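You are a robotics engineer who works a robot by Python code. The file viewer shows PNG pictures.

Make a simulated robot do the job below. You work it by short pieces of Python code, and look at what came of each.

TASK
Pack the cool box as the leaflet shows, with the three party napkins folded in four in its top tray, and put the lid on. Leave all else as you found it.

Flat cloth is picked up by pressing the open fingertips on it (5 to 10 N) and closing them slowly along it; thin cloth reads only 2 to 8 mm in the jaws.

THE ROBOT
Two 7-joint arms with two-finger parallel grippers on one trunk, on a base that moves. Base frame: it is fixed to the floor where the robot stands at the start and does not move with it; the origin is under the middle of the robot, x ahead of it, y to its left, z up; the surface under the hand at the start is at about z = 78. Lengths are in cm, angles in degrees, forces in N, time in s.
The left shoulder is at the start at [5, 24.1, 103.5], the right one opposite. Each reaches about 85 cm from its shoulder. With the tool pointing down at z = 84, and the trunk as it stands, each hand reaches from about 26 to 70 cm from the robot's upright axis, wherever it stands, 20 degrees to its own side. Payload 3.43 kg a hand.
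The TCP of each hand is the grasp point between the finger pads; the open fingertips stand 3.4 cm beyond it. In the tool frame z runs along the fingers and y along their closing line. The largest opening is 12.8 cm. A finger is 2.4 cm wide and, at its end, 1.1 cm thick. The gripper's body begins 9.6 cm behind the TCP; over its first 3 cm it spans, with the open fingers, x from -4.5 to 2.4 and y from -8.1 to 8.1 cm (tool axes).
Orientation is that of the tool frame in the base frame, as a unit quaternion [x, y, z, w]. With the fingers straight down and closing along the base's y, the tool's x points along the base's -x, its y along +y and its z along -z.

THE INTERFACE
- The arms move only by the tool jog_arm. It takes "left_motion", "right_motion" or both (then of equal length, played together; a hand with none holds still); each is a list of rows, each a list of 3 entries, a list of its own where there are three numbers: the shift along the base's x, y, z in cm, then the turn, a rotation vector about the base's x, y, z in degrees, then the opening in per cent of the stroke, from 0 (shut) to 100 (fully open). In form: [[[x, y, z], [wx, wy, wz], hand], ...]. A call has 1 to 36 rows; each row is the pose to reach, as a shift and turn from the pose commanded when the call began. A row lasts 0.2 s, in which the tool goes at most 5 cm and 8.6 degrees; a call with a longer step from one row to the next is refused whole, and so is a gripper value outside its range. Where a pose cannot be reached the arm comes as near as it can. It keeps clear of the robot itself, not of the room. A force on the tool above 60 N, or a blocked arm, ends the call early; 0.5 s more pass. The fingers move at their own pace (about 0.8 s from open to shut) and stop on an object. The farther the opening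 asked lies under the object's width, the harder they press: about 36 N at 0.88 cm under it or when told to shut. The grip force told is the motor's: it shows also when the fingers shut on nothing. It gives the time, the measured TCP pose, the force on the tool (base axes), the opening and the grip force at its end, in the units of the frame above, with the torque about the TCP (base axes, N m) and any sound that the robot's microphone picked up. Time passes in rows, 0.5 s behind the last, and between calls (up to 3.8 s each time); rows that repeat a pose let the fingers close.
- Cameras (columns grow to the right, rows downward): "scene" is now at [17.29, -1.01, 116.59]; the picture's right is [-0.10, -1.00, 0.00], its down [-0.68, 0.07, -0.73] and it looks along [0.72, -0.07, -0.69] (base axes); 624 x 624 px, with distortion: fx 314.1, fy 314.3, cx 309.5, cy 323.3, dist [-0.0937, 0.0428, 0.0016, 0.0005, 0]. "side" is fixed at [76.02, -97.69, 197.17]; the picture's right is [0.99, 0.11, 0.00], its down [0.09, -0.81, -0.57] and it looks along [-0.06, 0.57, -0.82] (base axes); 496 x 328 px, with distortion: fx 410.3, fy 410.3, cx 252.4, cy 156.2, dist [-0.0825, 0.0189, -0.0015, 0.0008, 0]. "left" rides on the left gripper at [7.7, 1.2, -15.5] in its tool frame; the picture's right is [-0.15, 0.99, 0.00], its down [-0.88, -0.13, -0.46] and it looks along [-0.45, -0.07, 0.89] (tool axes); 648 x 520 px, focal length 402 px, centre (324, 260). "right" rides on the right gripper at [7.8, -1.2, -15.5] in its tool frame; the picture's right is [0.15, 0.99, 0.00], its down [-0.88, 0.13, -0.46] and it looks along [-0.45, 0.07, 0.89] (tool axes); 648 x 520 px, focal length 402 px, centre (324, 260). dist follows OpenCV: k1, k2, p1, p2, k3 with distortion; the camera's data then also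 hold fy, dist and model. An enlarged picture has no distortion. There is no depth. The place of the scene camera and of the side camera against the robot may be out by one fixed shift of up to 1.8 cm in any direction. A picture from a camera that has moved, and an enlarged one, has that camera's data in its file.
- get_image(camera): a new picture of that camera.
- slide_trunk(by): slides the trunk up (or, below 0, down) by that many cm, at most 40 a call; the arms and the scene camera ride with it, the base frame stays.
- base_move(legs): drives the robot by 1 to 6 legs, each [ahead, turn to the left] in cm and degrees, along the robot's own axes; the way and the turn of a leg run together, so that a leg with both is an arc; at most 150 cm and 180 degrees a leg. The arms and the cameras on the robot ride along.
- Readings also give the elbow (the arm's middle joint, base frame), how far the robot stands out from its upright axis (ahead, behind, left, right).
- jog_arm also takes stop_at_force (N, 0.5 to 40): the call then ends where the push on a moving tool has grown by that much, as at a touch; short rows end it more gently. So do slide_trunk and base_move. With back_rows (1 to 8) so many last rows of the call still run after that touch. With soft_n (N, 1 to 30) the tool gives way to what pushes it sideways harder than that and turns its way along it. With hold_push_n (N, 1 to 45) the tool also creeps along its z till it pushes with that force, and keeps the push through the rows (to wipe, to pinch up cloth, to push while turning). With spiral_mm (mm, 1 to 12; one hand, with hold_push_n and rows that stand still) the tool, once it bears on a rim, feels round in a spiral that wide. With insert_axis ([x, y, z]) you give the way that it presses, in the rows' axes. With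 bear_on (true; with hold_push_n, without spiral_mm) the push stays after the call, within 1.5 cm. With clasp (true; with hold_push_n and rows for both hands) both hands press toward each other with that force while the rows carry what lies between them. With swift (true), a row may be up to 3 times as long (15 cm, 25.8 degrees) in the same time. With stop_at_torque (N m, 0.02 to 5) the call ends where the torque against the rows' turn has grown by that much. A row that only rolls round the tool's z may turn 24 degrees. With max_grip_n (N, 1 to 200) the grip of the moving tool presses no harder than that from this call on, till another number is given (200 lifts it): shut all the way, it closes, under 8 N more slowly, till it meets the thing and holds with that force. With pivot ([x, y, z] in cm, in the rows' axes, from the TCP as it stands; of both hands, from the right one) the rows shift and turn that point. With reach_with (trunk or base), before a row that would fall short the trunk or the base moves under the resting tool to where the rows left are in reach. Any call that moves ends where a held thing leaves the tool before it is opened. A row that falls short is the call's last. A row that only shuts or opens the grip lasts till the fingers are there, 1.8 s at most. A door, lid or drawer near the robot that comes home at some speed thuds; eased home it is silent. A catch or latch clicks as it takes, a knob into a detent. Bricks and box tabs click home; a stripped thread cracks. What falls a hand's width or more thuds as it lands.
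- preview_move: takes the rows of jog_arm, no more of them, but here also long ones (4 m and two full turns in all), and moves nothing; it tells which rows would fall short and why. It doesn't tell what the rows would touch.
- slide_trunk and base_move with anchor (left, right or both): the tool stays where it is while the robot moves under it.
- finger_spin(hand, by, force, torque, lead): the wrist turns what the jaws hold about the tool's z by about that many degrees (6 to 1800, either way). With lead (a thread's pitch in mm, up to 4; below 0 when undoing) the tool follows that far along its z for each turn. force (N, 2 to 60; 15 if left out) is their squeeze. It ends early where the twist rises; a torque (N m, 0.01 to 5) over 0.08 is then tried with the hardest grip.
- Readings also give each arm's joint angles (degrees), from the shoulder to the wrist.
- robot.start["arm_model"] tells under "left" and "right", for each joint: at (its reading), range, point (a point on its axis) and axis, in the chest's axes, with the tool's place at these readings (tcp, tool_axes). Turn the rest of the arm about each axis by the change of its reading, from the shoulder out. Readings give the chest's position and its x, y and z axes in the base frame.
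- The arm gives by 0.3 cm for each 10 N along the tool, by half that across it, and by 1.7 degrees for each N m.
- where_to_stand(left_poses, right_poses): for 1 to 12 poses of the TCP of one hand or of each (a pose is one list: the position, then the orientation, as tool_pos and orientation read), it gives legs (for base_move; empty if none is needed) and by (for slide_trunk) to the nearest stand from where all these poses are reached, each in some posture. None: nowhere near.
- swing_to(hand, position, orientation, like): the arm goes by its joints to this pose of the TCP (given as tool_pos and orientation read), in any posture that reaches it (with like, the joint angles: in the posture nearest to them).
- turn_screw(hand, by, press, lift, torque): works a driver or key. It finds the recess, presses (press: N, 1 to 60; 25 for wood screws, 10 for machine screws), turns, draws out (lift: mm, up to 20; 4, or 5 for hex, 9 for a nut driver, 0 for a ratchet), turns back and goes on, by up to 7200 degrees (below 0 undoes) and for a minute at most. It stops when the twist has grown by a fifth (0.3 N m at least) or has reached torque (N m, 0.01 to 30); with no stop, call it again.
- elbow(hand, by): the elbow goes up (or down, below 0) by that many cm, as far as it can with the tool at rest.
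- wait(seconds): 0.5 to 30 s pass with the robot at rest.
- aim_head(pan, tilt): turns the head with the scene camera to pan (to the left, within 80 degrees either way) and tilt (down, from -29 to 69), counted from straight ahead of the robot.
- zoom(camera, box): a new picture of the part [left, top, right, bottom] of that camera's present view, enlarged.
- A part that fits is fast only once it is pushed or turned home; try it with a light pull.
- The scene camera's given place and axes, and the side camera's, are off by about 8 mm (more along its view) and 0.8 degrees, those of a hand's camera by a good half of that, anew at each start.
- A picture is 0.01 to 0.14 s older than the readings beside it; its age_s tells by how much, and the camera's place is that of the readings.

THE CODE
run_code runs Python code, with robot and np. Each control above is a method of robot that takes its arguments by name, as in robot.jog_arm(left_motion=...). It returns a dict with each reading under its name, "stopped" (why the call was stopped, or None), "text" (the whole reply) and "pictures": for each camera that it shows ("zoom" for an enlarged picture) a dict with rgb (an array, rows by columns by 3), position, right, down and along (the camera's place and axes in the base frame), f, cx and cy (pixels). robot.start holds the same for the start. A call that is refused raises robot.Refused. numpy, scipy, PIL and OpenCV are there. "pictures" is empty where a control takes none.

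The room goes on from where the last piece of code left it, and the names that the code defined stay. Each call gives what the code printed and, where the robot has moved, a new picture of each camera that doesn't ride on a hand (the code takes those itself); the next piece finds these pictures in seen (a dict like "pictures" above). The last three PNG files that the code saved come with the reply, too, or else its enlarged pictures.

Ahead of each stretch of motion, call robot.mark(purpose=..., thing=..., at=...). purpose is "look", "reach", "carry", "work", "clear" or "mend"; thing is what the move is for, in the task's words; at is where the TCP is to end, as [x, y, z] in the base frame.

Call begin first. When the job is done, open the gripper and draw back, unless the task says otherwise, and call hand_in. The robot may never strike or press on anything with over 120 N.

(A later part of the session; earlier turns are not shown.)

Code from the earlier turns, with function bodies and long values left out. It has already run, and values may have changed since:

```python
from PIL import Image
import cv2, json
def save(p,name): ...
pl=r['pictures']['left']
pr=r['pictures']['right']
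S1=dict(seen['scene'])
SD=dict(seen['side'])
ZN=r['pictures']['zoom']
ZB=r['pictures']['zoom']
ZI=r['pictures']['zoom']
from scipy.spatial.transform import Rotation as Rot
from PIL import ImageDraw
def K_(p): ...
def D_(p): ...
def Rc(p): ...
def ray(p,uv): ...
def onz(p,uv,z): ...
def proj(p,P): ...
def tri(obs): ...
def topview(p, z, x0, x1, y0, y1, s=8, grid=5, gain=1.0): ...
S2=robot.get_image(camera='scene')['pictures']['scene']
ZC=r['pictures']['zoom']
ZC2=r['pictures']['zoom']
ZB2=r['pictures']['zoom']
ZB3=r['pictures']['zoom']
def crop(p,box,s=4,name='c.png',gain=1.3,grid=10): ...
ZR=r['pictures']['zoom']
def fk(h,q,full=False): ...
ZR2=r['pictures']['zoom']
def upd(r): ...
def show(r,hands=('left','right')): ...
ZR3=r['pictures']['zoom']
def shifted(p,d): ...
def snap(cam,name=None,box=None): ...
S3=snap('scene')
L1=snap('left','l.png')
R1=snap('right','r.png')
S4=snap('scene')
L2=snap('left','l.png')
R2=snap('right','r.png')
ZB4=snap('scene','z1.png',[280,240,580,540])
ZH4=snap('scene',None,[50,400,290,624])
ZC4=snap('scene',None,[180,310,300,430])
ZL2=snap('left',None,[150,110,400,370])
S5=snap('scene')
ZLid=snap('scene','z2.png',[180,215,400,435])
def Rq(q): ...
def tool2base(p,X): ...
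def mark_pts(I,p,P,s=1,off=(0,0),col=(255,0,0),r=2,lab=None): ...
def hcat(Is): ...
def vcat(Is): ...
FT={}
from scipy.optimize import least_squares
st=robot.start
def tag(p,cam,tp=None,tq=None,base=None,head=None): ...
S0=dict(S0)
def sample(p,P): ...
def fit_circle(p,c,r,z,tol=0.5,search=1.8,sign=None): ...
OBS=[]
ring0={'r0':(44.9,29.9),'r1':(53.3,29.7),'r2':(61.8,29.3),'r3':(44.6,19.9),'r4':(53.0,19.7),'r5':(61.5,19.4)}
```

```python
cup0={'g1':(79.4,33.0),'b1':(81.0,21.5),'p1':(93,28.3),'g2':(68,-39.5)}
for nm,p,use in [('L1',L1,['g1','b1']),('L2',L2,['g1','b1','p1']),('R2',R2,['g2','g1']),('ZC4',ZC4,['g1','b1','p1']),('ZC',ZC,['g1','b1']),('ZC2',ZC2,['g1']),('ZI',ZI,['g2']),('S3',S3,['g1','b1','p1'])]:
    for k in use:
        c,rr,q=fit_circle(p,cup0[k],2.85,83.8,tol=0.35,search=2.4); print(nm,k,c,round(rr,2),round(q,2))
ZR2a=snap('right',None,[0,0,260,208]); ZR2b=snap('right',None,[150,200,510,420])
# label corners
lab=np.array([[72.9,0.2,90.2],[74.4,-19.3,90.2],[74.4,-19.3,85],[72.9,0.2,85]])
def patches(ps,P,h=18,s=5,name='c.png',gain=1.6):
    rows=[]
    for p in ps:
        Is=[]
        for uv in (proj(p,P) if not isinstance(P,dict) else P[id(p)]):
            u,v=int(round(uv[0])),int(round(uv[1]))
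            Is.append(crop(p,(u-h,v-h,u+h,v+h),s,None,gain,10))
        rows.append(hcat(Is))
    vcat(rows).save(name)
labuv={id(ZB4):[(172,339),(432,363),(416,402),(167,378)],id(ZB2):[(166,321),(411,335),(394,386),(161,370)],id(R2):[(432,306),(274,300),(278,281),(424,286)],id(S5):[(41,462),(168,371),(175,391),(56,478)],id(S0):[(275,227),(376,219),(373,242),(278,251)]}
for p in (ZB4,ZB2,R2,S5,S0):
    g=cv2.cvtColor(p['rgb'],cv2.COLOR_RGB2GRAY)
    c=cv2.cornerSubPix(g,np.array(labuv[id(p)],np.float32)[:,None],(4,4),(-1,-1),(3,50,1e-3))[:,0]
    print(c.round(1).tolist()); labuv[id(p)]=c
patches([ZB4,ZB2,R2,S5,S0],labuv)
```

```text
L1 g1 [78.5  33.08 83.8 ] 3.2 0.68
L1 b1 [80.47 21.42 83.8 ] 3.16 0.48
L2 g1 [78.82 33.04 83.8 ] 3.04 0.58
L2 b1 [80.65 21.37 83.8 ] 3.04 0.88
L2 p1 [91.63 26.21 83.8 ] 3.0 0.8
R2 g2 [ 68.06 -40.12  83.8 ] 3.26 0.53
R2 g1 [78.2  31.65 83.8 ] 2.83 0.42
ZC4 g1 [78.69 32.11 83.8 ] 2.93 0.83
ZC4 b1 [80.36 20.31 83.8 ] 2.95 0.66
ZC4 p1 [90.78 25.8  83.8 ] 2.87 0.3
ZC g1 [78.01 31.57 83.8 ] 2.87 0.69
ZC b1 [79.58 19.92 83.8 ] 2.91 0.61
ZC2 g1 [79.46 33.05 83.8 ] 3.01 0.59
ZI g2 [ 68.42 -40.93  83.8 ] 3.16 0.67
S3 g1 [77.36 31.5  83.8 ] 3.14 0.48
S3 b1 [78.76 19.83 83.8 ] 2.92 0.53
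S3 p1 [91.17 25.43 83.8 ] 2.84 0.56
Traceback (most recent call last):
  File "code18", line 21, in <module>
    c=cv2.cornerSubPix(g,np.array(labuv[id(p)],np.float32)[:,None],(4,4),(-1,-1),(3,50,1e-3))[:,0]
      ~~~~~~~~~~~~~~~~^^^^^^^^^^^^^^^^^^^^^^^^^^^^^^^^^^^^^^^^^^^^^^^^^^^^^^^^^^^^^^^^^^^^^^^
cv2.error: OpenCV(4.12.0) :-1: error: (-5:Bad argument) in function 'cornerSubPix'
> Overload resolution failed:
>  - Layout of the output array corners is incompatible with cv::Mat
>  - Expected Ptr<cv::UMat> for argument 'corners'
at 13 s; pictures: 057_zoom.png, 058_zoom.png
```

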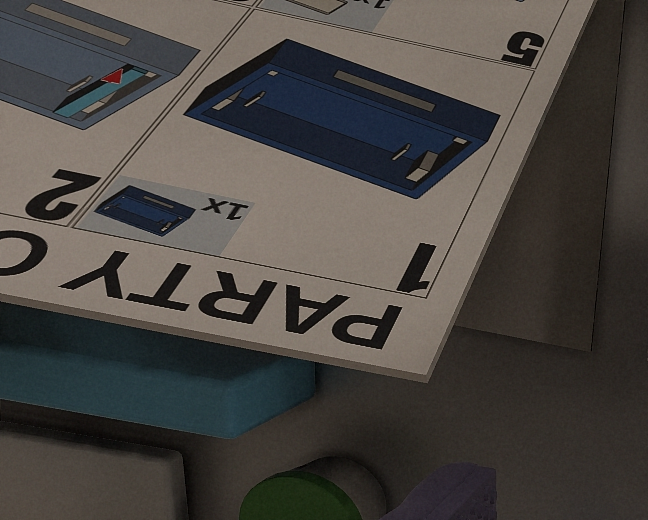

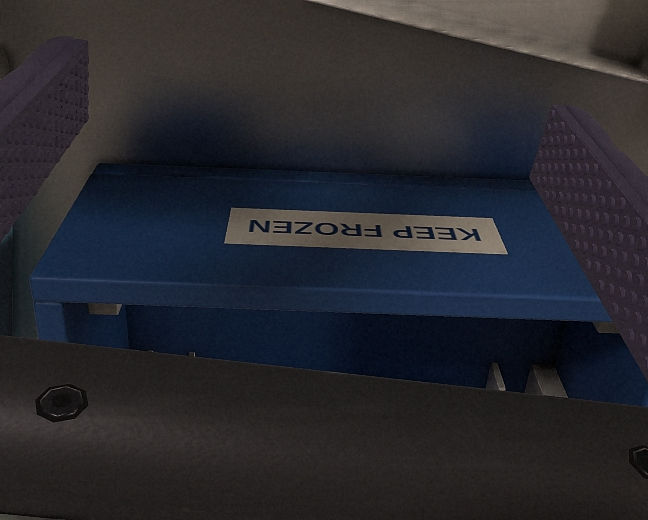

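```python
def subpix(p,uv,w=4):
    g=cv2.cvtColor(p['rgb'],cv2.COLOR_RGB2GRAY)
    a=np.ascontiguousarray(np.array(uv,np.float32).reshape(-1,1,2))
    return cv2.cornerSubPix(g,a,(w,w),(-1,-1),(3,50,1e-3))[:,0].astype(float)
labuv[id(ZR2b)]=[(508,254),(224,243),(231,208),(491,218)]
for p in (ZB4,ZB2,ZR2b,S5,S0):
    c=subpix(p,labuv[id(p)],3); print(c.round(1).tolist())
    for i in range(4): OBS.append(('lab%d'%i,p,c[i],0.6*max(1,p['f']/600)))
# leaflet features by rectifying on to its plane
A_=np.array([38.6,-26.3,78]);B_=np.array([36.6,-68,78]);C_=np.array([53.4,-27,104.5])
def planeview(p,O,e1,e2,w,h,s):
    jj,ii=np.meshgrid(np.arange(int(w*s)),np.arange(int(h*s)))
    P=O+(jj[...,None]/s)*e1+(ii[...,None]/s)*e2
    return np.nan_to_num(sample(p,P)).clip(0,255).astype(np.uint8)
e1=(B_-A_)/np.linalg.norm(B_-A_);e2=(A_-C_);e2-=e1*(e2@e1);e2/=np.linalg.norm(e2);O_=C_-2*e1-2*e2
LV={k:planeview(p,O_,e1,e2,46,35,14) for k,p in dict(S0=S0,S1=S1,S5=S5,ZLid=ZLid,pr=pr,R1=R1,R2=R2,ZR2a=ZR2a).items()}
sift=cv2.SIFT_create(contrastThreshold=0.02)
KP={k:sift.detectAndCompute(cv2.cvtColor(v,cv2.COLOR_RGB2GRAY),None) for k,v in LV.items()}
ref='S1'
# fixed grid of points on the leaflet, carried by homographies
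for k,p in dict(S0=S0,S1=S1,S5=S5,ZLid=ZLid,pr=pr,R1=R1,R2=R2,ZR2a=ZR2a).items():
    if k==ref:continue
    for rf,pf in (('S1',S1),('S5',S5),('R1',R1)):
        if k==rf: continue
        m=cv2.BFMatcher().knnMatch(KP[rf][1],KP[k][1],k=2)
        g=[(KP[rf][0][a.queryIdx].pt,KP[k][0][a.trainIdx].pt) for a,b in m if a.distance<.8*b.distance]
        g=np.array([x for x in g if np.hypot(*(np.array(x[0])-x[1]))<30])
        if len(g)<8:continue
        H,inl=cv2.findHomography(g[:,0],g[:,1],cv2.RANSAC,1.2); g=g[inl.ravel()>0]
        print(k,rf,len(g))
        if len(g)<10:continue
        for j in np.random.RandomState(0).permutation(len(g))[:8]:
            for pp,xy in ((pf,g[j,0]),(p,g[j,1])):
                OBS.append(('f_%s_%s_%d'%(k,rf,j),pp,proj(pp,O_+xy[0]/14*e1+xy[1]/14*e2)[0],0.6*max(1,pp['f']/600)))
TIP=[]
for cam,j,uvs in [('left',0,[(369,119),(442,365)]),('left',1,[(172,106),(171,373)]),('right',0,[(413,106),(414,378)]),('right',1,[(252,92),(175,337)])]:
    p=FT[cam,j];w=p['w']/2*(1 if j else -1)
    for x,uv in zip((1.15,-1.15),uvs): TIP.append((p,tool2base(p,[x,w,3.35])[0],np.array(uv,float)))
CAL={c:np.zeros(6) for c in('left','right','scene','side')}; CAL['shift']=np.zeros(3)
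def cal(p,C=None):
    C=C or CAL
    if p.get('iscal'): p=p['raw']
    v=C[p['cam']];R=Rc(p);q=dict(p);q['raw']=p;q['iscal']=True
    pos=np.array(p['position'])+R.T@v[:3]
    if p['cam']=='scene':
        hd=(p.get('base') or [0,0,0])[2]; pos=pos+Rot.from_euler('z',hd,degrees=True).apply(C['shift'])
    R2_=Rot.from_rotvec(np.radians(v[3:])).as_matrix()@R
    q['position']=pos;q['right'],q['down'],q['along']=R2_
    return q
from scipy.sparse import lil_matrix
def BA(verbose=True):
    names=sorted({o[0] for o in OBS}); names=[n for n in names if sum(o[0]==n for o in OBS)>1]; ix={n:i for i,n in enumerate(names)}
    ob=[o for o in OBS if o[0] in ix]
    X0=np.array([tri([(cal(o[1]),o[2]) for o in ob if o[0]==n])[0] for n in names])
    cams=['left','right','scene','side']
    groups={}
    for i,o in enumerate(ob): groups.setdefault(id(o[1]),[]).append(i)
    UV=np.array([o[2] for o in ob]);SG=np.array([o[3] for o in ob]);IX=np.array([ix[o[0]] for o in ob])
    def un(v):
        C={c:v[6*i:6*i+6] for i,c in enumerate(cams)};C['shift']=v[24:27];return C,v[27:].reshape(-1,3)
    sig=np.array([.3]*3+[.35]*3+[.3]*3+[.35]*3+[.6,.6,.9]+[.6]*3+[1.,1.,1.5]+[.6]*3+[.8]*3)
    def res(v):
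        C,X=un(v);R=np.zeros((len(ob),2))
        for g in groups.values(): R[g]=(proj(cal(ob[g[0]][1],C),X[IX[g]])-UV[g])/SG[g,None]
        T=[(proj(cal(p,C),P)[0]-uv)/5 for p,P,uv in TIP]
        return np.r_[R.ravel(),np.ravel(T),v[:27]/sig]
    v0=np.r_[np.concatenate([CAL[c] for c in cams]),CAL['shift'],X0.ravel()]
    S=lil_matrix((len(res(v0)),len(v0)));S[:,:27]=1
    for i in range(len(ob)): S[2*i:2*i+2,27+3*IX[i]:30+3*IX[i]]=1
    s=least_squares(res,v0,jac_sparsity=S,loss='soft_l1',f_scale=1.5,x_scale='jac',max_nfev=60,tr_options=dict(atol=1e-10,btol=1e-10))
    C,X=un(s.x);CAL.update(C)
    R=s.fun[:2*len(ob)].reshape(-1,2)
    if verbose:
        for c in CAL:print(c,CAL[c])
        for c in cams:print(c,'rms',np.sqrt(np.mean([R[i]**2 for i,o in enumerate(ob) if o[1]['cam']==c])).round(2))
        print('tips',s.fun[2*len(ob):-27].round(1))
        for i,o in enumerate(ob):
            if np.abs(R[i]).max()>3:print('out',o[0],o[1]['cam'],o[1].get('id'),R[i])
    return dict(zip(names,X))
PT=BA()
for k,v in PT.items():
    if not k.startswith('f_'):print(k,v)
```

```text
[[172.5, 338.3], [432.3, 363.2], [416.0, 402.0], [165.9, 377.5]]
[[167.6, 320.3], [410.6, 334.8], [391.2, 385.5], [160.2, 370.0]]
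[[507.6, 253.5], [223.5, 242.8], [230.8, 207.2], [491.9, 217.7]]
[[39.6, 461.5], [167.2, 369.0], [175.5, 388.2], [56.0, 478.0]]
[[275.2, 226.9], [376.0, 219.2], [373.0, 241.5], [276.8, 250.3]]
S0 S1 103
S0 S5 88
S0 R1 26
S5 S1 145
S5 R1 9
ZLid S1 47
ZLid S5 81
ZLid R1 38
pr S1 14
pr R1 59
R1 S1 26
R1 S5 11
R2 S1 29
R2 S5 50
R2 R1 27
ZR2a S1 35
ZR2a S5 57
ZR2a R1 19
left [-1.    4.   -9.92 -8.33 -7.55  4.32]
right [ 7.94 -0.39 -0.09  4.53 -1.1   1.46]
scene [-0.   -0.   -0.    3.45 12.03 -0.62]
side [-0.81 -5.4   0.62 -0.53  2.05  1.85]
shift [ 0.    0.01 -0.  ]
left rms 20.49
right rms 17.16
scene rms 1515.56
side rms 1.45
tips [   0.2   16.2   -9.9    1.9 -103.3   50.7 -103.6   31.4 -219.   -40.9 -207.   -41.5 -202.6  -30.3 -193.9  -31.5]
out r1 left None [  3.24 -33.  ]
out r3 left None [ 20.71 -16.4 ]
out r4 left None [ 20.81 -33.85]
out r5 left None [ 16.7  -54.35]
out r0 left 1 [-11.32  23.94]
out r1 left 1 [-8.01  0.93]
out r2 left 1 [ -0.18 -14.97]
out r3 left 1 [-0.52 13.59]
out r5 left 1 [ -0.96 -17.75]
out r5 left 4 [40.55 18.21]
out r3 right 2 [  30.53 -127.5 ]
out r4 right 5 [  70.13 -160.5 ]
out r5 right 5 [  63.24 -140.1 ]
out r0 scene None [20.23 49.25]
out r1 scene None [21.19 42.66]
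out r2 scene None [19.78 42.06]
out r3 scene None [21.46 32.1 ]
out r4 scene None [25.   24.33]
out r5 scene None [22.67 18.23]
out r0 scene None [-2.99  4.03]
out r3 scene None [ 5.46 -4.8 ]
out r4 scene None [ 11.93 -10.49]
out r5 scene None [ 13.54 -15.93]
out r0 scene 0 [19.96 -1.08]
out r1 scene 0 [20.69 -3.83]
out r2 scene 0 [18.69 -4.23]
out r3 scene 0 [29.09 -5.43]
out r4 scene 0 [ 30.54 -10.62]
out r5 scene 0 [ 30.09 -13.64]
out r0 scene 7 [-4.52 -2.38]
out r4 side None [3.21 0.44]
out r5 side None [-1.24 -3.11]
out lab0 scene 6 [ -20.   -125.18]
out lab1 scene 6 [ -40.55 -116.12]
out lab2 scene 6 [ -35.11 -120.07]
out lab3 scene 6 [ -14.   -129.47]
out lab0 scene None [ -0.3  -56.73]
out lab1 scene None [  4.93 -10.4 ]
out lab2 scene None [ 12.59 -15.65]
out lab3 scene None [ -0.24 -43.4 ]
out lab0 scene 10 [52.36 21.88]
out lab1 scene 10 [43.93 28.44]
out lab2 scene 10 [46.04 22.26]
out lab3 scene 10 [61.88 17.  ]
out lab0 scene None [3.26 0.02]
out lab1 scene None [10.28 16.93]
out lab2 scene None [14.27 14.03]
out lab3 scene None [7.59 6.38]
out f_S0_S1_26 scene None [ 0.95 11.77]
out f_S0_S1_26 scene None [  0.09 -48.1 ]
out f_S0_S1_60 scene None [ 0.49 65.76]
out f_S0_S1_2 scene None [ 1.01 67.5 ]
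out f_S0_S1_2 scene None [-0.28 -4.28]
out f_S0_S1_51 scene None [ 0.59 43.44]
out f_S0_S1_51 scene None [  0.03 -30.07]
out f_S0_S1_71 scene None [ 0.88 53.67]
out f_S0_S1_71 scene None [-0.21 -4.12]
out f_S0_S1_76 scene None [ 1.02 53.27]
out f_S0_S1_76 scene None [-0.09 -4.33]
out f_S0_S1_16 scene None [ 1.06 67.67]
out f_S0_S1_16 scene None [-0.31 -4.14]
out f_S0_S1_66 scene None [ 0.69 54.08]
out f_S0_S1_66 scene None [-0.25 -3.56]
out f_S0_S5_53 scene 10 [-3.42  0.67]
out f_S0_S5_66 scene 10 [ 7.72 -0.62]
out f_S0_R1_2 scene None [-23.56  -1.09]
out f_S0_R1_5 scene None [-17.08  -1.35]
out f_S0_R1_11 scene None [-3.57 -1.27]
out f_S0_R1_22 right 2 [0.82 3.35]
out f_S5_S1_7 scene None [ 9.1  -1.27]
out f_S5_S1_24 scene None [ 7.95 -1.35]
out f_S5_S1_27 scene None [ 7.49 -1.36]
out f_S5_S1_22 scene None [ 8.06 -1.36]
out f_ZLid_S1_28 scene None [ 6.22 -1.41]
out f_ZLid_S1_33 scene None [ 4.52 -2.07]
out f_ZLid_S1_30 scene None [ 5.87 -1.4 ]
out f_ZLid_S1_4 scene None [11.19 -1.24]
out f_ZLid_S1_18 scene None [ 8.84 -1.4 ]
out f_ZLid_S1_11 scene None [10.42 -1.33]
out f_ZLid_S1_42 scene None [ 3.63 -2.31]
out f_ZLid_S1_31 scene None [ 5.62 -1.71]
out f_ZLid_S5_22 scene 10 [-319.19    1.03]
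out f_ZLid_S5_22 scene 12 [-628.64    4.8 ]
out f_ZLid_S5_27 scene 10 [-357.98    1.86]
out f_ZLid_S5_27 scene 12 [-709.15    2.36]
out f_ZLid_S5_61 scene 10 [-1452.25  -355.58]
out f_ZLid_S5_61 scene 12 [-2090.69  -493.79]
out f_ZLid_S5_13 scene 10 [-17202.07 -17299.14]
out f_ZLid_S5_13 scene 12 [-11968.49 -12040.23]
out f_ZLid_S5_71 scene 10 [-466.03    4.57]
out f_ZLid_S5_71 scene 12 [-925.01    1.6 ]
out f_ZLid_S5_74 scene 10 [  28.89 1441.11]
out f_ZLid_S5_74 scene 12 [  -8.54 2101.8 ]
out f_ZLid_S5_30 scene 10 [ 156.28 -248.39]
out f_ZLid_S5_30 scene 12 [ 307.88 -487.97]
out f_ZLid_S5_55 scene 10 [-427.37    3.52]
out f_ZLid_S5_55 scene 12 [-847.49    1.75]
out f_ZLid_R1_22 right 2 [-4.87  1.59]
out f_ZLid_R1_16 right 2 [-16.28   4.67]
out f_ZLid_R1_16 scene 12 [-0.38  6.01]
out f_ZLid_R1_15 right 2 [-20.65   1.62]
out f_ZLid_R1_11 right 2 [-21.89   2.  ]
out f_ZLid_R1_20 right 2 [-14.81   4.5 ]
out f_ZLid_R1_20 scene 12 [-0.36  6.68]
out f_ZLid_R1_10 right 2 [-20.77   2.33]
out f_pr_S1_8 scene None [31.31 -1.04]
out f_pr_S1_6 scene None [30.28 -1.01]
out f_pr_S1_4 scene None [29.88 -0.98]
out f_pr_S1_11 scene None [39.14 -1.28]
out f_pr_S1_2 scene None [26.47 -0.88]
out f_pr_S1_13 scene None [40.1  -1.33]
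out f_pr_S1_9 scene None [31.91 -1.06]
out f_pr_S1_1 scene None [26.9  -0.89]
out f_pr_R1_26 right 2 [-10.28  -5.76]
out f_pr_R1_35 right 2 [ -5.6  -10.23]
out f_pr_R1_43 right 2 [ -2.03 -13.82]
out f_pr_R1_28 right 2 [-7.98 -7.88]
out f_pr_R1_11 right 2 [ -3.33 -10.92]
out f_pr_R1_2 right 2 [-7.57 -0.78]
out f_pr_R1_34 right 2 [-5.81 -9.62]
out f_pr_R1_46 right 2 [ -1.79 -13.51]
out f_R1_S1_20 scene None [28.99 -0.47]
out f_R1_S1_14 scene None [21.68 -0.45]
out f_R1_S1_17 scene None [22.52 -0.45]
out f_R1_S1_5 scene None [ 9.98 -0.49]
out f_R1_S1_11 scene None [19.56 -0.46]
out f_R1_S1_22 scene None [31.08 -0.48]
out f_R1_S1_13 scene None [20.91 -0.45]
out f_R1_S5_4 scene 10 [-0.74 17.77]
out f_R1_S5_2 scene 10 [-0.67 19.78]
out f_R1_S5_6 scene 10 [-0.61 16.62]
out f_R1_S5_1 scene 10 [-0.68 19.89]
out f_R2_S1_2 scene None [ 8.64 -1.09]
out f_R2_S1_20 scene None [ 8.16 -1.2 ]
out f_R2_S1_23 scene None [ 8.38 -1.21]
out f_R2_S1_13 scene None [ 4.14 -1.08]
out f_R2_S1_11 scene None [ 6.14 -1.09]
out f_R2_S1_25 scene None [11.11 -1.26]
out f_R2_S1_27 scene None [22.17 -1.33]
out f_R2_S1_26 scene None [11.36 -1.3 ]
out f_R2_S5_2 scene 10 [-8.53  1.65]
out f_R2_S5_38 scene 10 [ 3.5  -1.03]
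out f_R2_R1_17 right 2 [-3.07 -0.04]
out f_R2_R1_5 right 2 [-3.27 -0.05]
out f_ZR2a_S1_29 scene None [11.68 -1.13]
out f_ZR2a_S1_20 scene None [ 7.34 -1.02]
out f_ZR2a_S1_16 scene None [ 5.92 -0.99]
out f_ZR2a_S1_28 scene None [11.24 -1.09]
out f_ZR2a_S1_22 scene None [ 8.49 -1.05]
out f_ZR2a_S1_15 scene None [ 5.36 -0.98]
out f_ZR2a_S1_2 scene None [ 8.82 -1.05]
out f_ZR2a_S5_41 scene 10 [ 5.12 -0.88]
out f_ZR2a_S5_56 scene 10 [18.38 -1.09]
out f_ZR2a_R1_18 right 2 [ 5.77 -0.13]
lab0 [80.17 14.3  83.03]
lab1 [ 90.97 -10.07  73.06]
lab2 [90.75 -9.89 66.9 ]
lab3 [82.48 15.52 74.32]
r0 [34.88 36.76 83.12]
r1 [43.72 37.8  82.23]
r2 [52.71 39.4  80.83]
r3 [35.59 25.47 84.31]
r4 [44.62 26.63 83.  ]
r5 [52.88 27.31 82.91]
at 13 s; pictures: none, as the robot has not moved
```

```python
OBS=[o for o in OBS if not o[0].startswith('f_ZLid_S5') and not o[0].startswith('f_S0_S1') and not (o[0].startswith('lab') and o[1] is S5)]
CAL={c:np.zeros(6) for c in('left','right','scene','side')}; CAL['shift']=np.zeros(3)
X0D={}
nrm=np.cross(e1,e2)
for o in OBS:
    if o[0].startswith('f_'):
        d=ray(o[1],o[2]);oo=np.array(o[1]['position']);X0D[o[0]]=oo+d*((O_-oo)@nrm)/(d@nrm)
def BA(verbose=True,iters=12):
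    names=sorted({o[0] for o in OBS}); names=[n for n in names if sum(o[0]==n for o in OBS)>1]; ix={n:i for i,n in enumerate(names)}
    ob=[o for o in OBS if o[0] in ix]
    X0=np.array([X0D[n] if n in X0D else tri([(cal(o[1]),o[2]) for o in ob if o[0]==n])[0] for n in names])
    cams=['left','right','scene','side']
    groups={}
    for i,o in enumerate(ob): groups.setdefault(id(o[1]),[]).append(i)
    UV=np.array([o[2] for o in ob]);SG=np.array([o[3] for o in ob]);IX=np.array([ix[o[0]] for o in ob])
    def un(v):
        C={c:v[6*i:6*i+6] for i,c in enumerate(cams)};C['shift']=v[24:27];return C
    sig=np.array([.3]*3+[.35]*3+[.3]*3+[.35]*3+[.6,.6,.9]+[.6]*3+[1.,1.,1.5]+[.6]*3+[.8]*3)
    n=len(ob);m=len(names)
    def res(v,X):
        C=un(v);R=np.zeros((n,2))
        for g in groups.values(): R[g]=(proj(cal(ob[g[0]][1],C),X[IX[g]])-UV[g])/SG[g,None]
        T=[(proj(cal(p,C),P)[0]-uv)/5 for p,P,uv in TIP]
        return np.r_[R.ravel(),np.ravel(T),v/sig,((X-X0)/5).ravel()]
    v=np.r_[np.concatenate([CAL[c] for c in cams]),CAL['shift']];X=X0.copy()
    for it in range(iters):
        r0=res(v,X);J=np.zeros((len(r0),27+3*m))
        for k in range(27):
            d=np.zeros(27);d[k]=1e-3;J[:,k]=(res(v+d,X)-r0)/1e-3
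        for k in range(3):
            d=np.zeros(3);d[k]=1e-3;dr=(res(v,X+d)-r0)/1e-3
            for a in (0,1): J[2*np.arange(n)+a,27+3*IX+k]=dr[2*np.arange(n)+a]
            J[len(r0)-3*m+3*np.arange(m)+k,27+3*np.arange(m)+k]=1/5
        w=np.ones(len(r0))
        if it>1: w[:2*n]=1/np.sqrt(1+(r0[:2*n]/1.5)**2)
        Jw=J*w[:,None];Hh=Jw.T@Jw;dx=-np.linalg.solve(Hh,Jw.T@(r0*w))
        v=v+dx[:27];X=X+dx[27:].reshape(-1,3)
    r0=res(v,X);CAL.update(un(v));R=r0[:2*n].reshape(-1,2);sd=un(np.sqrt(np.diag(np.linalg.inv(Hh)))[:27])
    if verbose:
        for c in CAL:print(c,CAL[c],'+-',sd[c])
        print('rms',{c:np.sqrt(np.mean([R[i]**2 for i,o in enumerate(ob) if o[1]['cam']==c])).round(2) for c in cams})
        print('tips',r0[2*n:2*n+2*len(TIP)].round(1))
        out=[(o[0],o[1]['cam'],o[1].get('id'),R[i].round(1).tolist()) for i,o in enumerate(ob) if np.abs(R[i]).max()>3]
        print('outliers',len(out),out[:12])
    return dict(zip(names,X))
PT=BA()
for k,v in PT.items():
    if not k.startswith('f_'):print(k,v)
```

```text
left [-0.13  0.35  0.03 -0.38  0.24 -0.07] +- [0.05 0.05 0.06 0.11 0.12 0.1 ]
right [-0.29  0.06  0.02 -0.31 -0.16 -0.15] +- [0.04 0.04 0.06 0.09 0.07 0.06]
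scene [ 0.35  0.43  0.62 -0.7   0.17  0.45] +- [0.1  0.22 0.22 0.09 0.09 0.04]
side [-0.14  0.    1.08  0.31  0.06 -0.09] +- [0.84 0.82 1.02 0.29 0.29 0.34]
shift [-0.66  0.6   0.19] +- [0.07 0.08 0.31]
rms {'left': np.float64(0.16), 'right': np.float64(0.39), 'scene': np.float64(0.48), 'side': np.float64(0.19)}
tips [-0.2  0.4  0.  -0.7 -0.1  0.7  0.2 -0.2  0.1  0.7 -0.4 -1.3 -0.   0.6  0.2 -0.3]
outliers 2 [('lab2', 'scene', 6, [-7.9, 0.0]), ('f_ZR2a_R1_18', 'right', 2, [5.6, 0.0])]
lab0 [72.47  0.5  89.74]
lab1 [ 74.35 -19.44  89.73]
lab2 [ 74.33 -19.43  84.75]
lab3 [72.47  0.51 84.72]
r0 [44.25 30.42 79.84]
r1 [53.05 30.11 79.82]
r2 [61.85 29.8  79.79]
r3 [43.89 20.44 79.82]
r4 [52.68 20.12 79.81]
r5 [61.48 19.81 79.79]
at 13 s; pictures: none, as the robot has not moved
```

```python
crop(ZB4,(10,110,160,300),5,None,2.4,20).save('a.png')
crop(ZB4,(340,135,520,310),5,None,2.4,20).save('b.png')
crop(ZL2,(170,20,480,520),2,None,2.0,20).save('c.png')
```

```text
at 13 s; pictures: a.png, b.png, c.png
```

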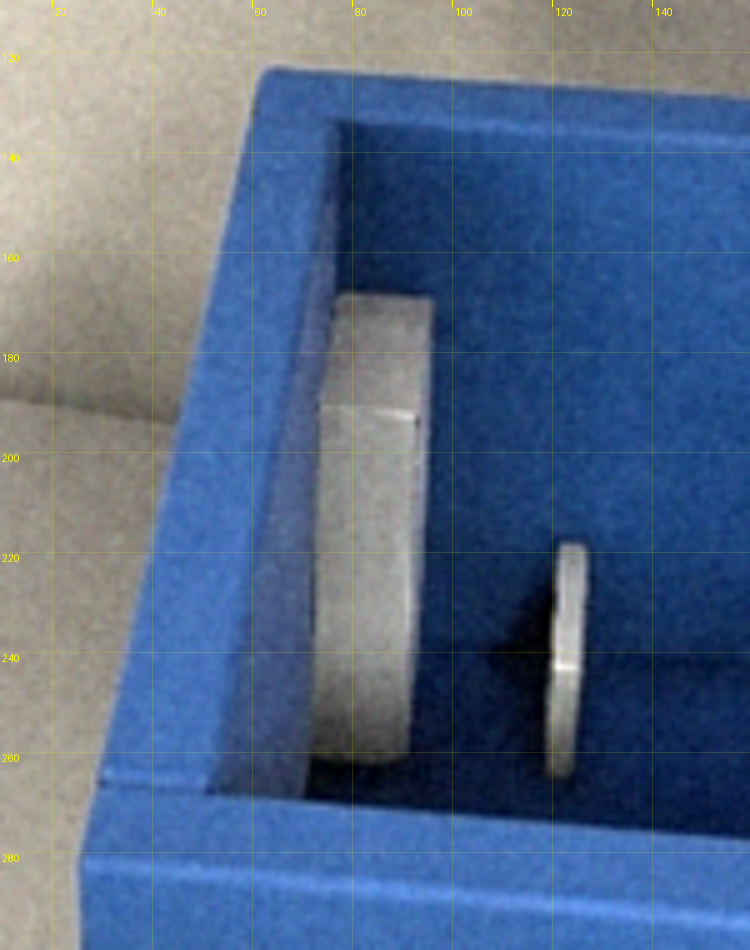

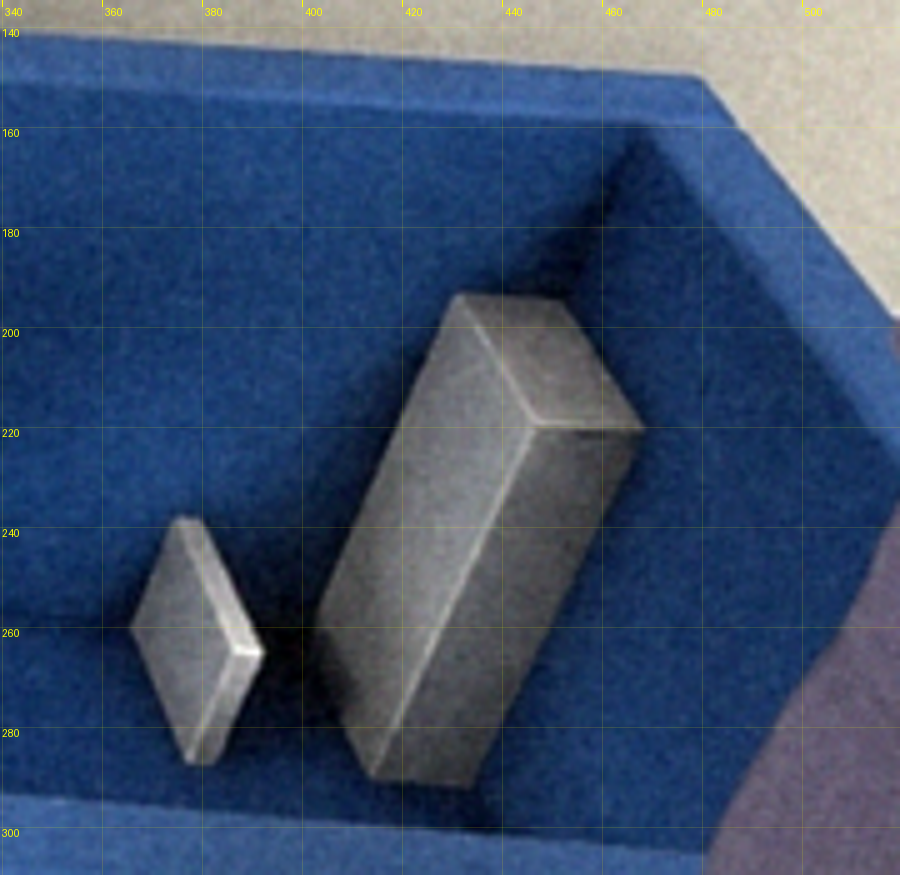

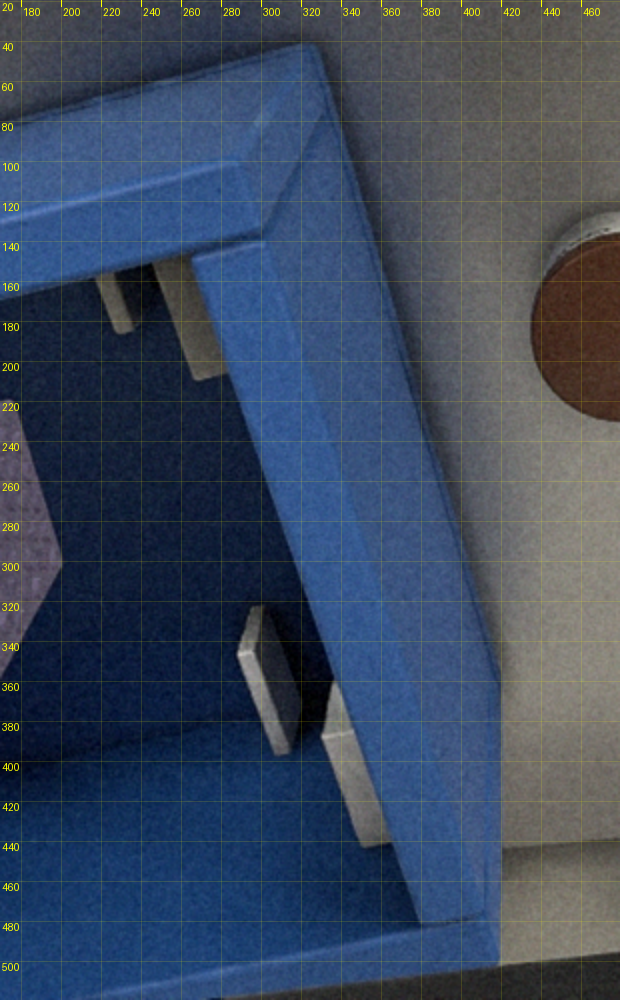

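```python
crop(ZB3,(0,20,420,280),3,None,2.0,20).save('a.png')
crop(ZLid,(10,170,240,390),4,None,1.8,20).save('b.png')
crop(ZI,(100,55,440,250),3,None,1.8,20).save('c.png')
```

```text
at 13 s; pictures: a.png, b.png, c.png
```

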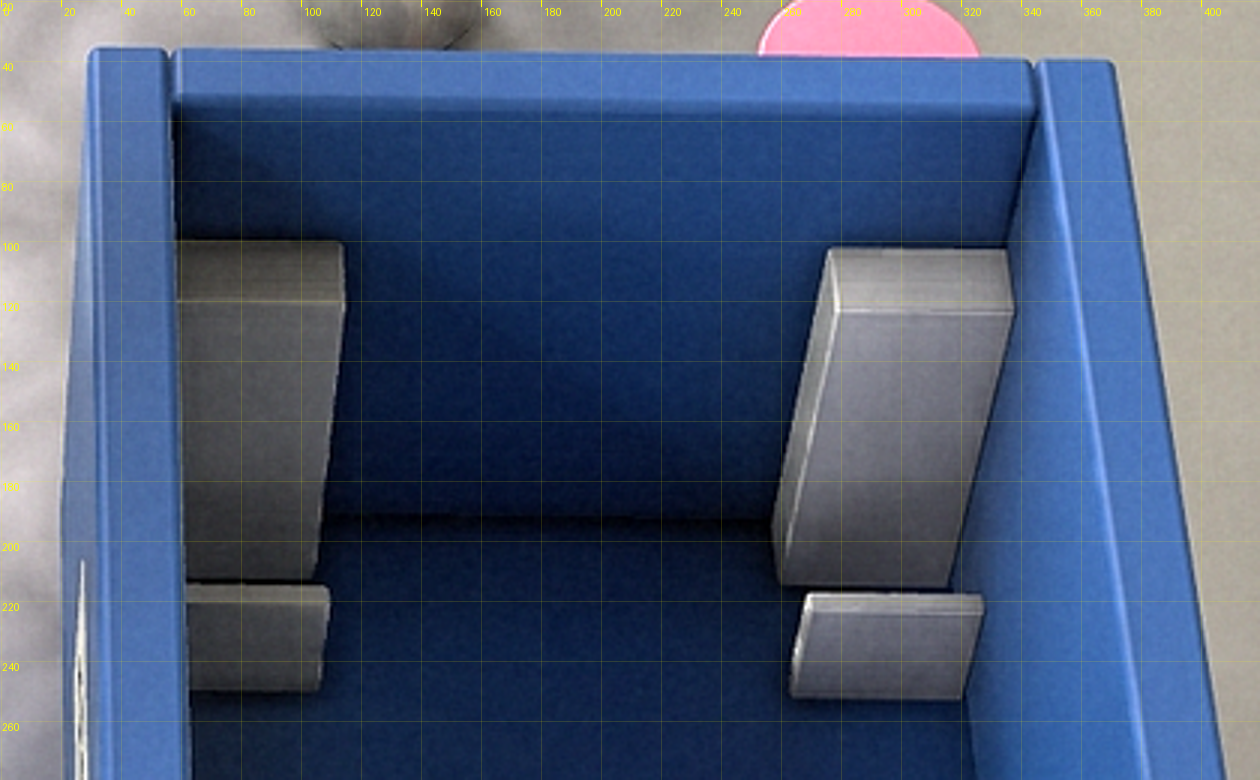

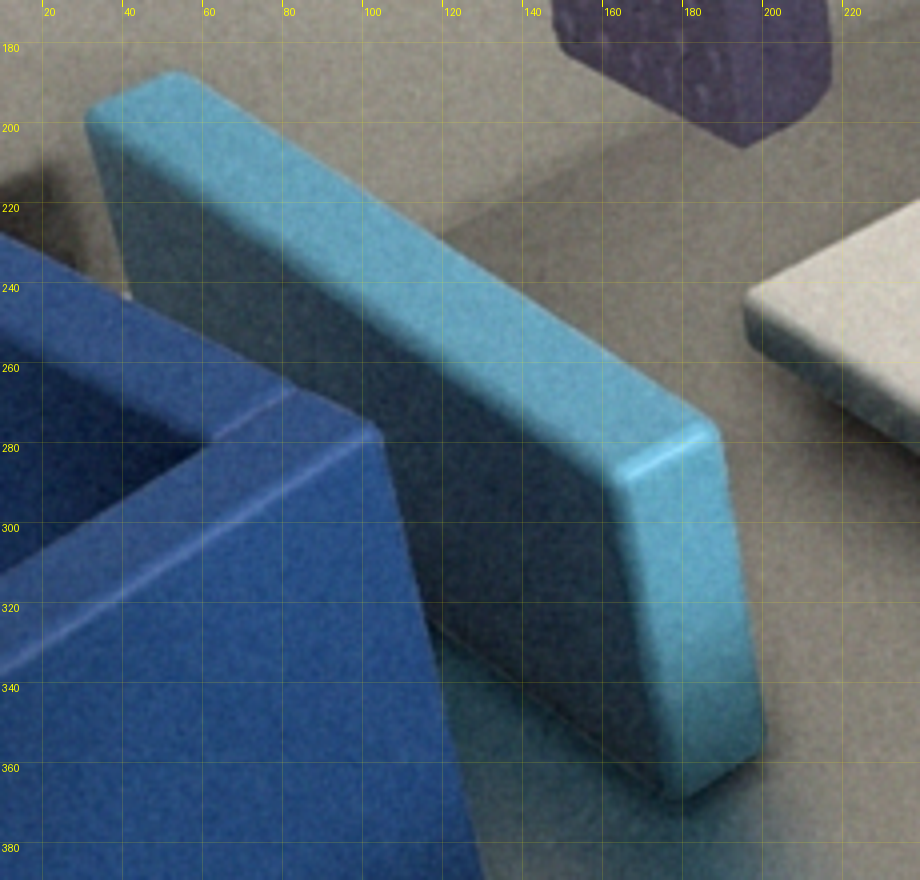

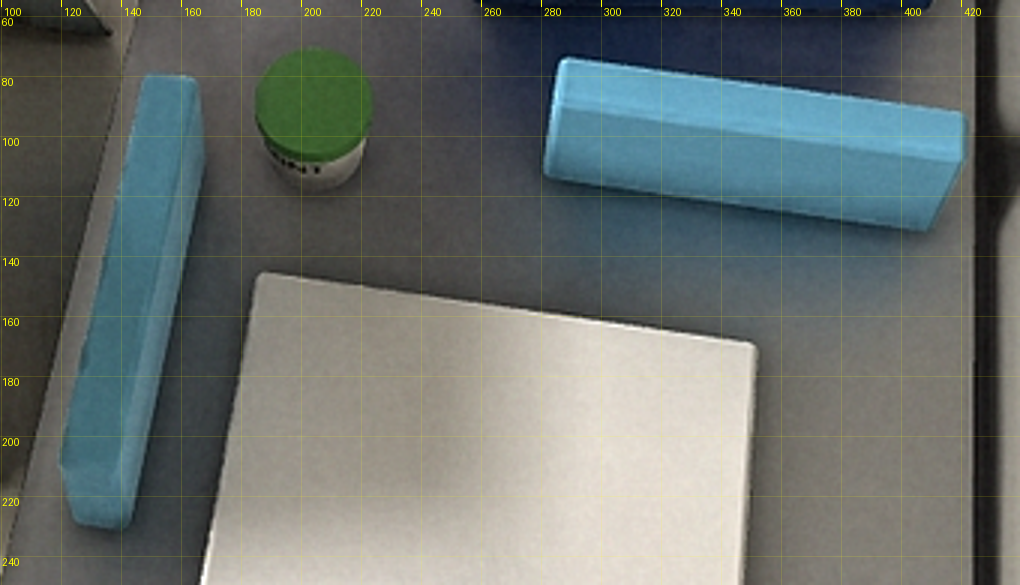

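```python
BN=['cx','cy','yaw','U','V','t','zt','zf','Vp0','Vp1','Up','zp','Vg0','Vg1','Ug','zg','z0']
B0=dict(cx=86,cy=-8.3,yaw=5.36,U=12.6,V=21.8,t=1.9,zt=94.3,zf=79.3,Vp0=17,Vp1=19,Up=6.5,zp=89,Vg0=13.7,Vg1=14.3,Ug=6.5,zg=83,z0=77.6)
BO=[(ZB4,'U-t,Vp0,zp',(96,169)),(ZB4,'Up,Vp0,zp',(93.5,192.5)),(ZB4,'Up,Vp0,zf',(91.5,262)),(ZB4,'U-t,Vg1,zg',(121.5,218)),(ZB4,'U-t,Vg0,zg',(127,218.3)),(ZB4,'Ug,Vg1,zg',(119.7,243)),(ZB4,'Ug,Vg0,zg',(125.5,243)),(ZB4,'Ug,Vg1,zf',(118.5,265)),(ZB4,'Ug,Vg0,zf',(124,265)),
(ZB4,'U-t,-Vp0,zp',(431,193)),(ZB4,'U-t,-Vp1,zp',(452,194)),(ZB4,'Up,-Vp0,zp',(446.5,219.7)),(ZB4,'Up,-Vp1,zp',(468.5,220.5)),(ZB4,'Up,-Vp0,zf',(413.5,291)),(ZB4,'Up,-Vp1,zf',(434,292)),
(ZB4,'U-t,-Vg0,zg',(374.5,237.5)),(ZB4,'U-t,-Vg1,zg',(380,238)),(ZB4,'Ug,-Vg0,zg',(386,265)),(ZB4,'Ug,-Vg1,zg',(392.5,265.3)),(ZB4,'Ug,-Vg0,zf',(376.5,287.7)),(ZB4,'Ug,-Vg1,zf',(382.3,288)),(ZB4,'U-t,-Vg0,zf',(365.5,260)),
(ZB4,'U,V,zt',(62,122.5)),(ZB4,'U-t,V-t,zt',(77,133)),(ZB4,'U,-V,zt',(480,149.5)),(ZB4,'U-t,t-V,zt',(468,158.5)),(ZB4,'-U,V,zt',(25.5,281.5)),(ZB4,'t-U,V,zt',(29,266)),(ZB4,'t-U,V-t,zt',(51.5,267.5)),
(ZL2,'-U,V,zt',(289,97.5)),(ZL2,'t-U,V,zt',(302,139)),(ZL2,'t-U,V-t,zt',(265,148)),(ZL2,'U-t,V-t,zt',(380,482)),(ZL2,'U-t,V,zt',(411,476)),(ZL2,'-U,V,z0',(325,39)),
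(ZL2,'Ug,Vg0,zg',(287.5,346)),(ZL2,'Ug,Vg1,zg',(296,345)),(ZL2,'U-t,Vg0,zg',(306.5,397)),(ZL2,'U-t,Vg1,zg',(315,396)),(ZL2,'Ug,Vg0,zf',(295,322)),(ZL2,'Ug,Vg1,zf',(301,321)),(ZL2,'Up,Vp0,zp',(330,387.5)),(ZL2,'U-t,Vp0,zp',(349.5,443)),(ZL2,'-Up,Vp0,zp',(266,210)),(ZL2,'-Ug,Vg0,zg',(227.5,187)),(ZL2,'-Ug,Vg1,zg',(236,185)),
(ZB3,'Up,Vp1,zp',(275.5,102)),(ZB3,'U-t,Vp1,zp',(335,102.7)),(ZB3,'Up,Vp0,zp',(278,123)),(ZB3,'U-t,Vp0,zp',(337.5,123.3)),(ZB3,'Up,Vp0,zf',(259.5,214.7)),(ZB3,'U-t,Vp0,zf',(315.5,215.3)),(ZB3,'-Up,Vp1,zp',(114,100)),(ZB3,'-Up,Vp0,zp',(114.5,120.3)),(ZB3,'-Up,Vp0,zf',(104.7,212.3)),
(ZB3,'Ug,Vg1,zg',(268,217)),(ZB3,'U-t,Vg1,zg',(327,217.7)),(ZB3,'Ug,Vg0,zg',(268.7,223.3)),(ZB3,'Ug,Vg0,zf',(263.3,252)),(ZB3,'U-t,Vg0,zf',(320,253)),(ZB3,'-Ug,Vg1,zg',(109,214.5)),(ZB3,'-Ug,Vg0,zf',(106,250)),(ZB3,'-U,V,zt',(29,35.3)),(ZB3,'U,V,zt',(371,39.3)),(ZB3,'t-U,V-t,zt',(57,54)),(ZB3,'U-t,V-t,zt',(345,57)),
(ZLid,'-U,-V,zt',(104,277)),(ZLid,'t-U,-V,zt',(83,266)),(ZLid,'t-U,t-V,zt',(61.5,280)),(ZR2b,'-U,-V,zt',(32,278)),(ZR2b,'t-U,-V,zt',(33,303)),(ZR2b,'t-U,t-V,zt',(64,303)),(ZR2b,'-U,-V,z0',(98,162)),(ZB,'t-U,t-V,zt',(175,255)),(ZB,'U-t,t-V,zt',(317,257))]
def bx(u,v,z,B=None):
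    B=B or BOX; a=np.radians(B['yaw']); return np.array([B['cx']+u*np.cos(a)-v*np.sin(a),B['cy']+u*np.sin(a)+v*np.cos(a),z])
def tobox(P,B=None):
    B=B or BOX; a=np.radians(B['yaw']); d=np.array(P[:2])-[B['cx'],B['cy']]; return np.array([d[0]*np.cos(a)+d[1]*np.sin(a),-d[0]*np.sin(a)+d[1]*np.cos(a),P[2]])
sideobs=[o for o in OBS if o[1]['cam']=='side']
def res(v):
    B=dict(zip(BN,v));C=dict(CAL);C['side']=v[len(BN):]
    R=[(proj(cal(p,C),bx(*eval(e,{},B),B))[0]-uv)/1.0 for p,e,uv in BO]
    R+=[(proj(cal(o[1],C),PT[o[0]])[0]-o[2])/0.5 for o in sideobs]
    return np.r_[np.ravel(R),v[len(BN):]/[1.5,1.5,1.5,.6,.6,.6]]
s=least_squares(res,[B0[k] for k in BN]+list(CAL['side']),loss='soft_l1')
BOX=dict(zip(BN,s.x));CAL['side']=s.x[len(BN):]
print({k:round(float(v),2) for k,v in BOX.items()},CAL['side'],np.sqrt(np.mean(s.fun**2)))
for i,(p,e,uv) in enumerate(BO):
    if np.abs(s.fun[2*i:2*i+2]).max()>1.6: print(p['cam'],e,s.fun[2*i:2*i+2])
# packs
def fitblock(obs,x0,fix={}):
    names=[k for k in x0 if k not in fix]
    def res(v):
        B=dict(zip(names,v));B.update(fix)
        return np.ravel([proj(cal(p),bx(*eval(e,{},B),B))[0]-uv for p,e,uv in obs])
    s=least_squares(res,[x0[k] for k in names],loss='soft_l1');B=dict(zip(names,s.x));B.update(fix)
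    print({k:round(float(v),2) for k,v in B.items()},s.fun.round(1));return B
PA=fitblock([(ZLid,'L,T,zt',(29.5,197)),(ZLid,'L,-T,zt',(54,185.5)),(ZLid,'-L,T,zt',(163,289)),(ZLid,'-L,-T,zt',(190,275)),(ZLid,'-L,T,z0',(177,372)),(ZLid,'-L,-T,z0',(202,358)),
 (ZI,'-L,T,zt',(286,73)),(ZI,'L,T,zt',(422,92)),(ZI,'L,-T,zt',(421,109)),(ZI,'-L,-T,z0',(280,113.5)),(ZI,'L,-T,z0',(409,132.5))],dict(cx=90,cy=-39,yaw=0,L=10,T=1.3,zt=87,z0=77.6))
PB=fitblock([(ZI,'L,T,zt',(147,78.5)),(ZI,'L,-T,zt',(165.5,79.5)),(ZI,'-L,T,zt',(119,211)),(ZI,'-L,T,z0',(124,230.5)),(ZI,'-L,-T,z0',(143,231.5)),(ZR2a,'L,-T,zt',(236,440)),(ZR2a,'L,-T,z0',(316,392))],dict(cx=60,cy=-53,yaw=90,L=10,T=1.3,zt=87,z0=77.6),{k:PA[k] for k in('L','T','zt','z0')})
print('leaflet top',tri([(cal(ZR2a),(429,382)),(cal(ZLid),(290,343))]),tri([(cal(S1),(394,169)),(cal(S5),(441,233)),(cal(SD),(164,274))]))
```

```text
{'cx': 85.86, 'cy': -8.26, 'yaw': 5.35, 'U': 12.36, 'V': 21.94, 't': 1.94, 'zt': 94.43, 'zf': 79.85, 'Vp0': 17.82, 'Vp1': 19.96, 'Up': 6.0, 'zp': 89.94, 'Vg0': 13.98, 'Vg1': 14.58, 'Ug': 6.0, 'zg': 83.24, 'z0': 77.72} [-0.4  -1.16  1.61  0.65 -0.02 -0.1 ] 0.6284002701862775
scene Up,Vp0,zf [-1.63  0.78]
left t-U,V-t,zt [-1.95 -0.17]
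left -U,V,z0 [2.24 1.31]
scene t-U,t-V,zt [-1.87  0.38]
right -U,-V,zt [-2.99 -0.82]
{'cx': 89.96, 'cy': -40.17, 'yaw': -2.71, 'L': 9.97, 'T': 1.29, 'zt': 86.75, 'z0': 77.91} [-0.7 -0.9  0.2 -0.3 -0.2  0.9 -0.8  0.4  1.   0.3  0.2 -0.8  0.3  0.2 -0.8  0.4 -0.1 -0.7  0.3  0.4 -0.1  0.2]
{'cx': 60.55, 'cy': -51.51, 'yaw': 87.72, 'L': 9.97, 'T': 1.29, 'zt': 86.75, 'z0': 77.91} [ 0.9 -0.4 -0.6  0.9  0.2 -1.9  1.  -1.5 -0.4  0.2 -2.  -2.4  0.6  2.4]
leaflet top (array([ 53.8 , -26.91, 104.12]), [0.08, 0.08]) (array([ 51.33, -68.49, 104.38]), [0.25, 0.31, 0.54])
at 13 s; pictures: none, as the robot has not moved
```

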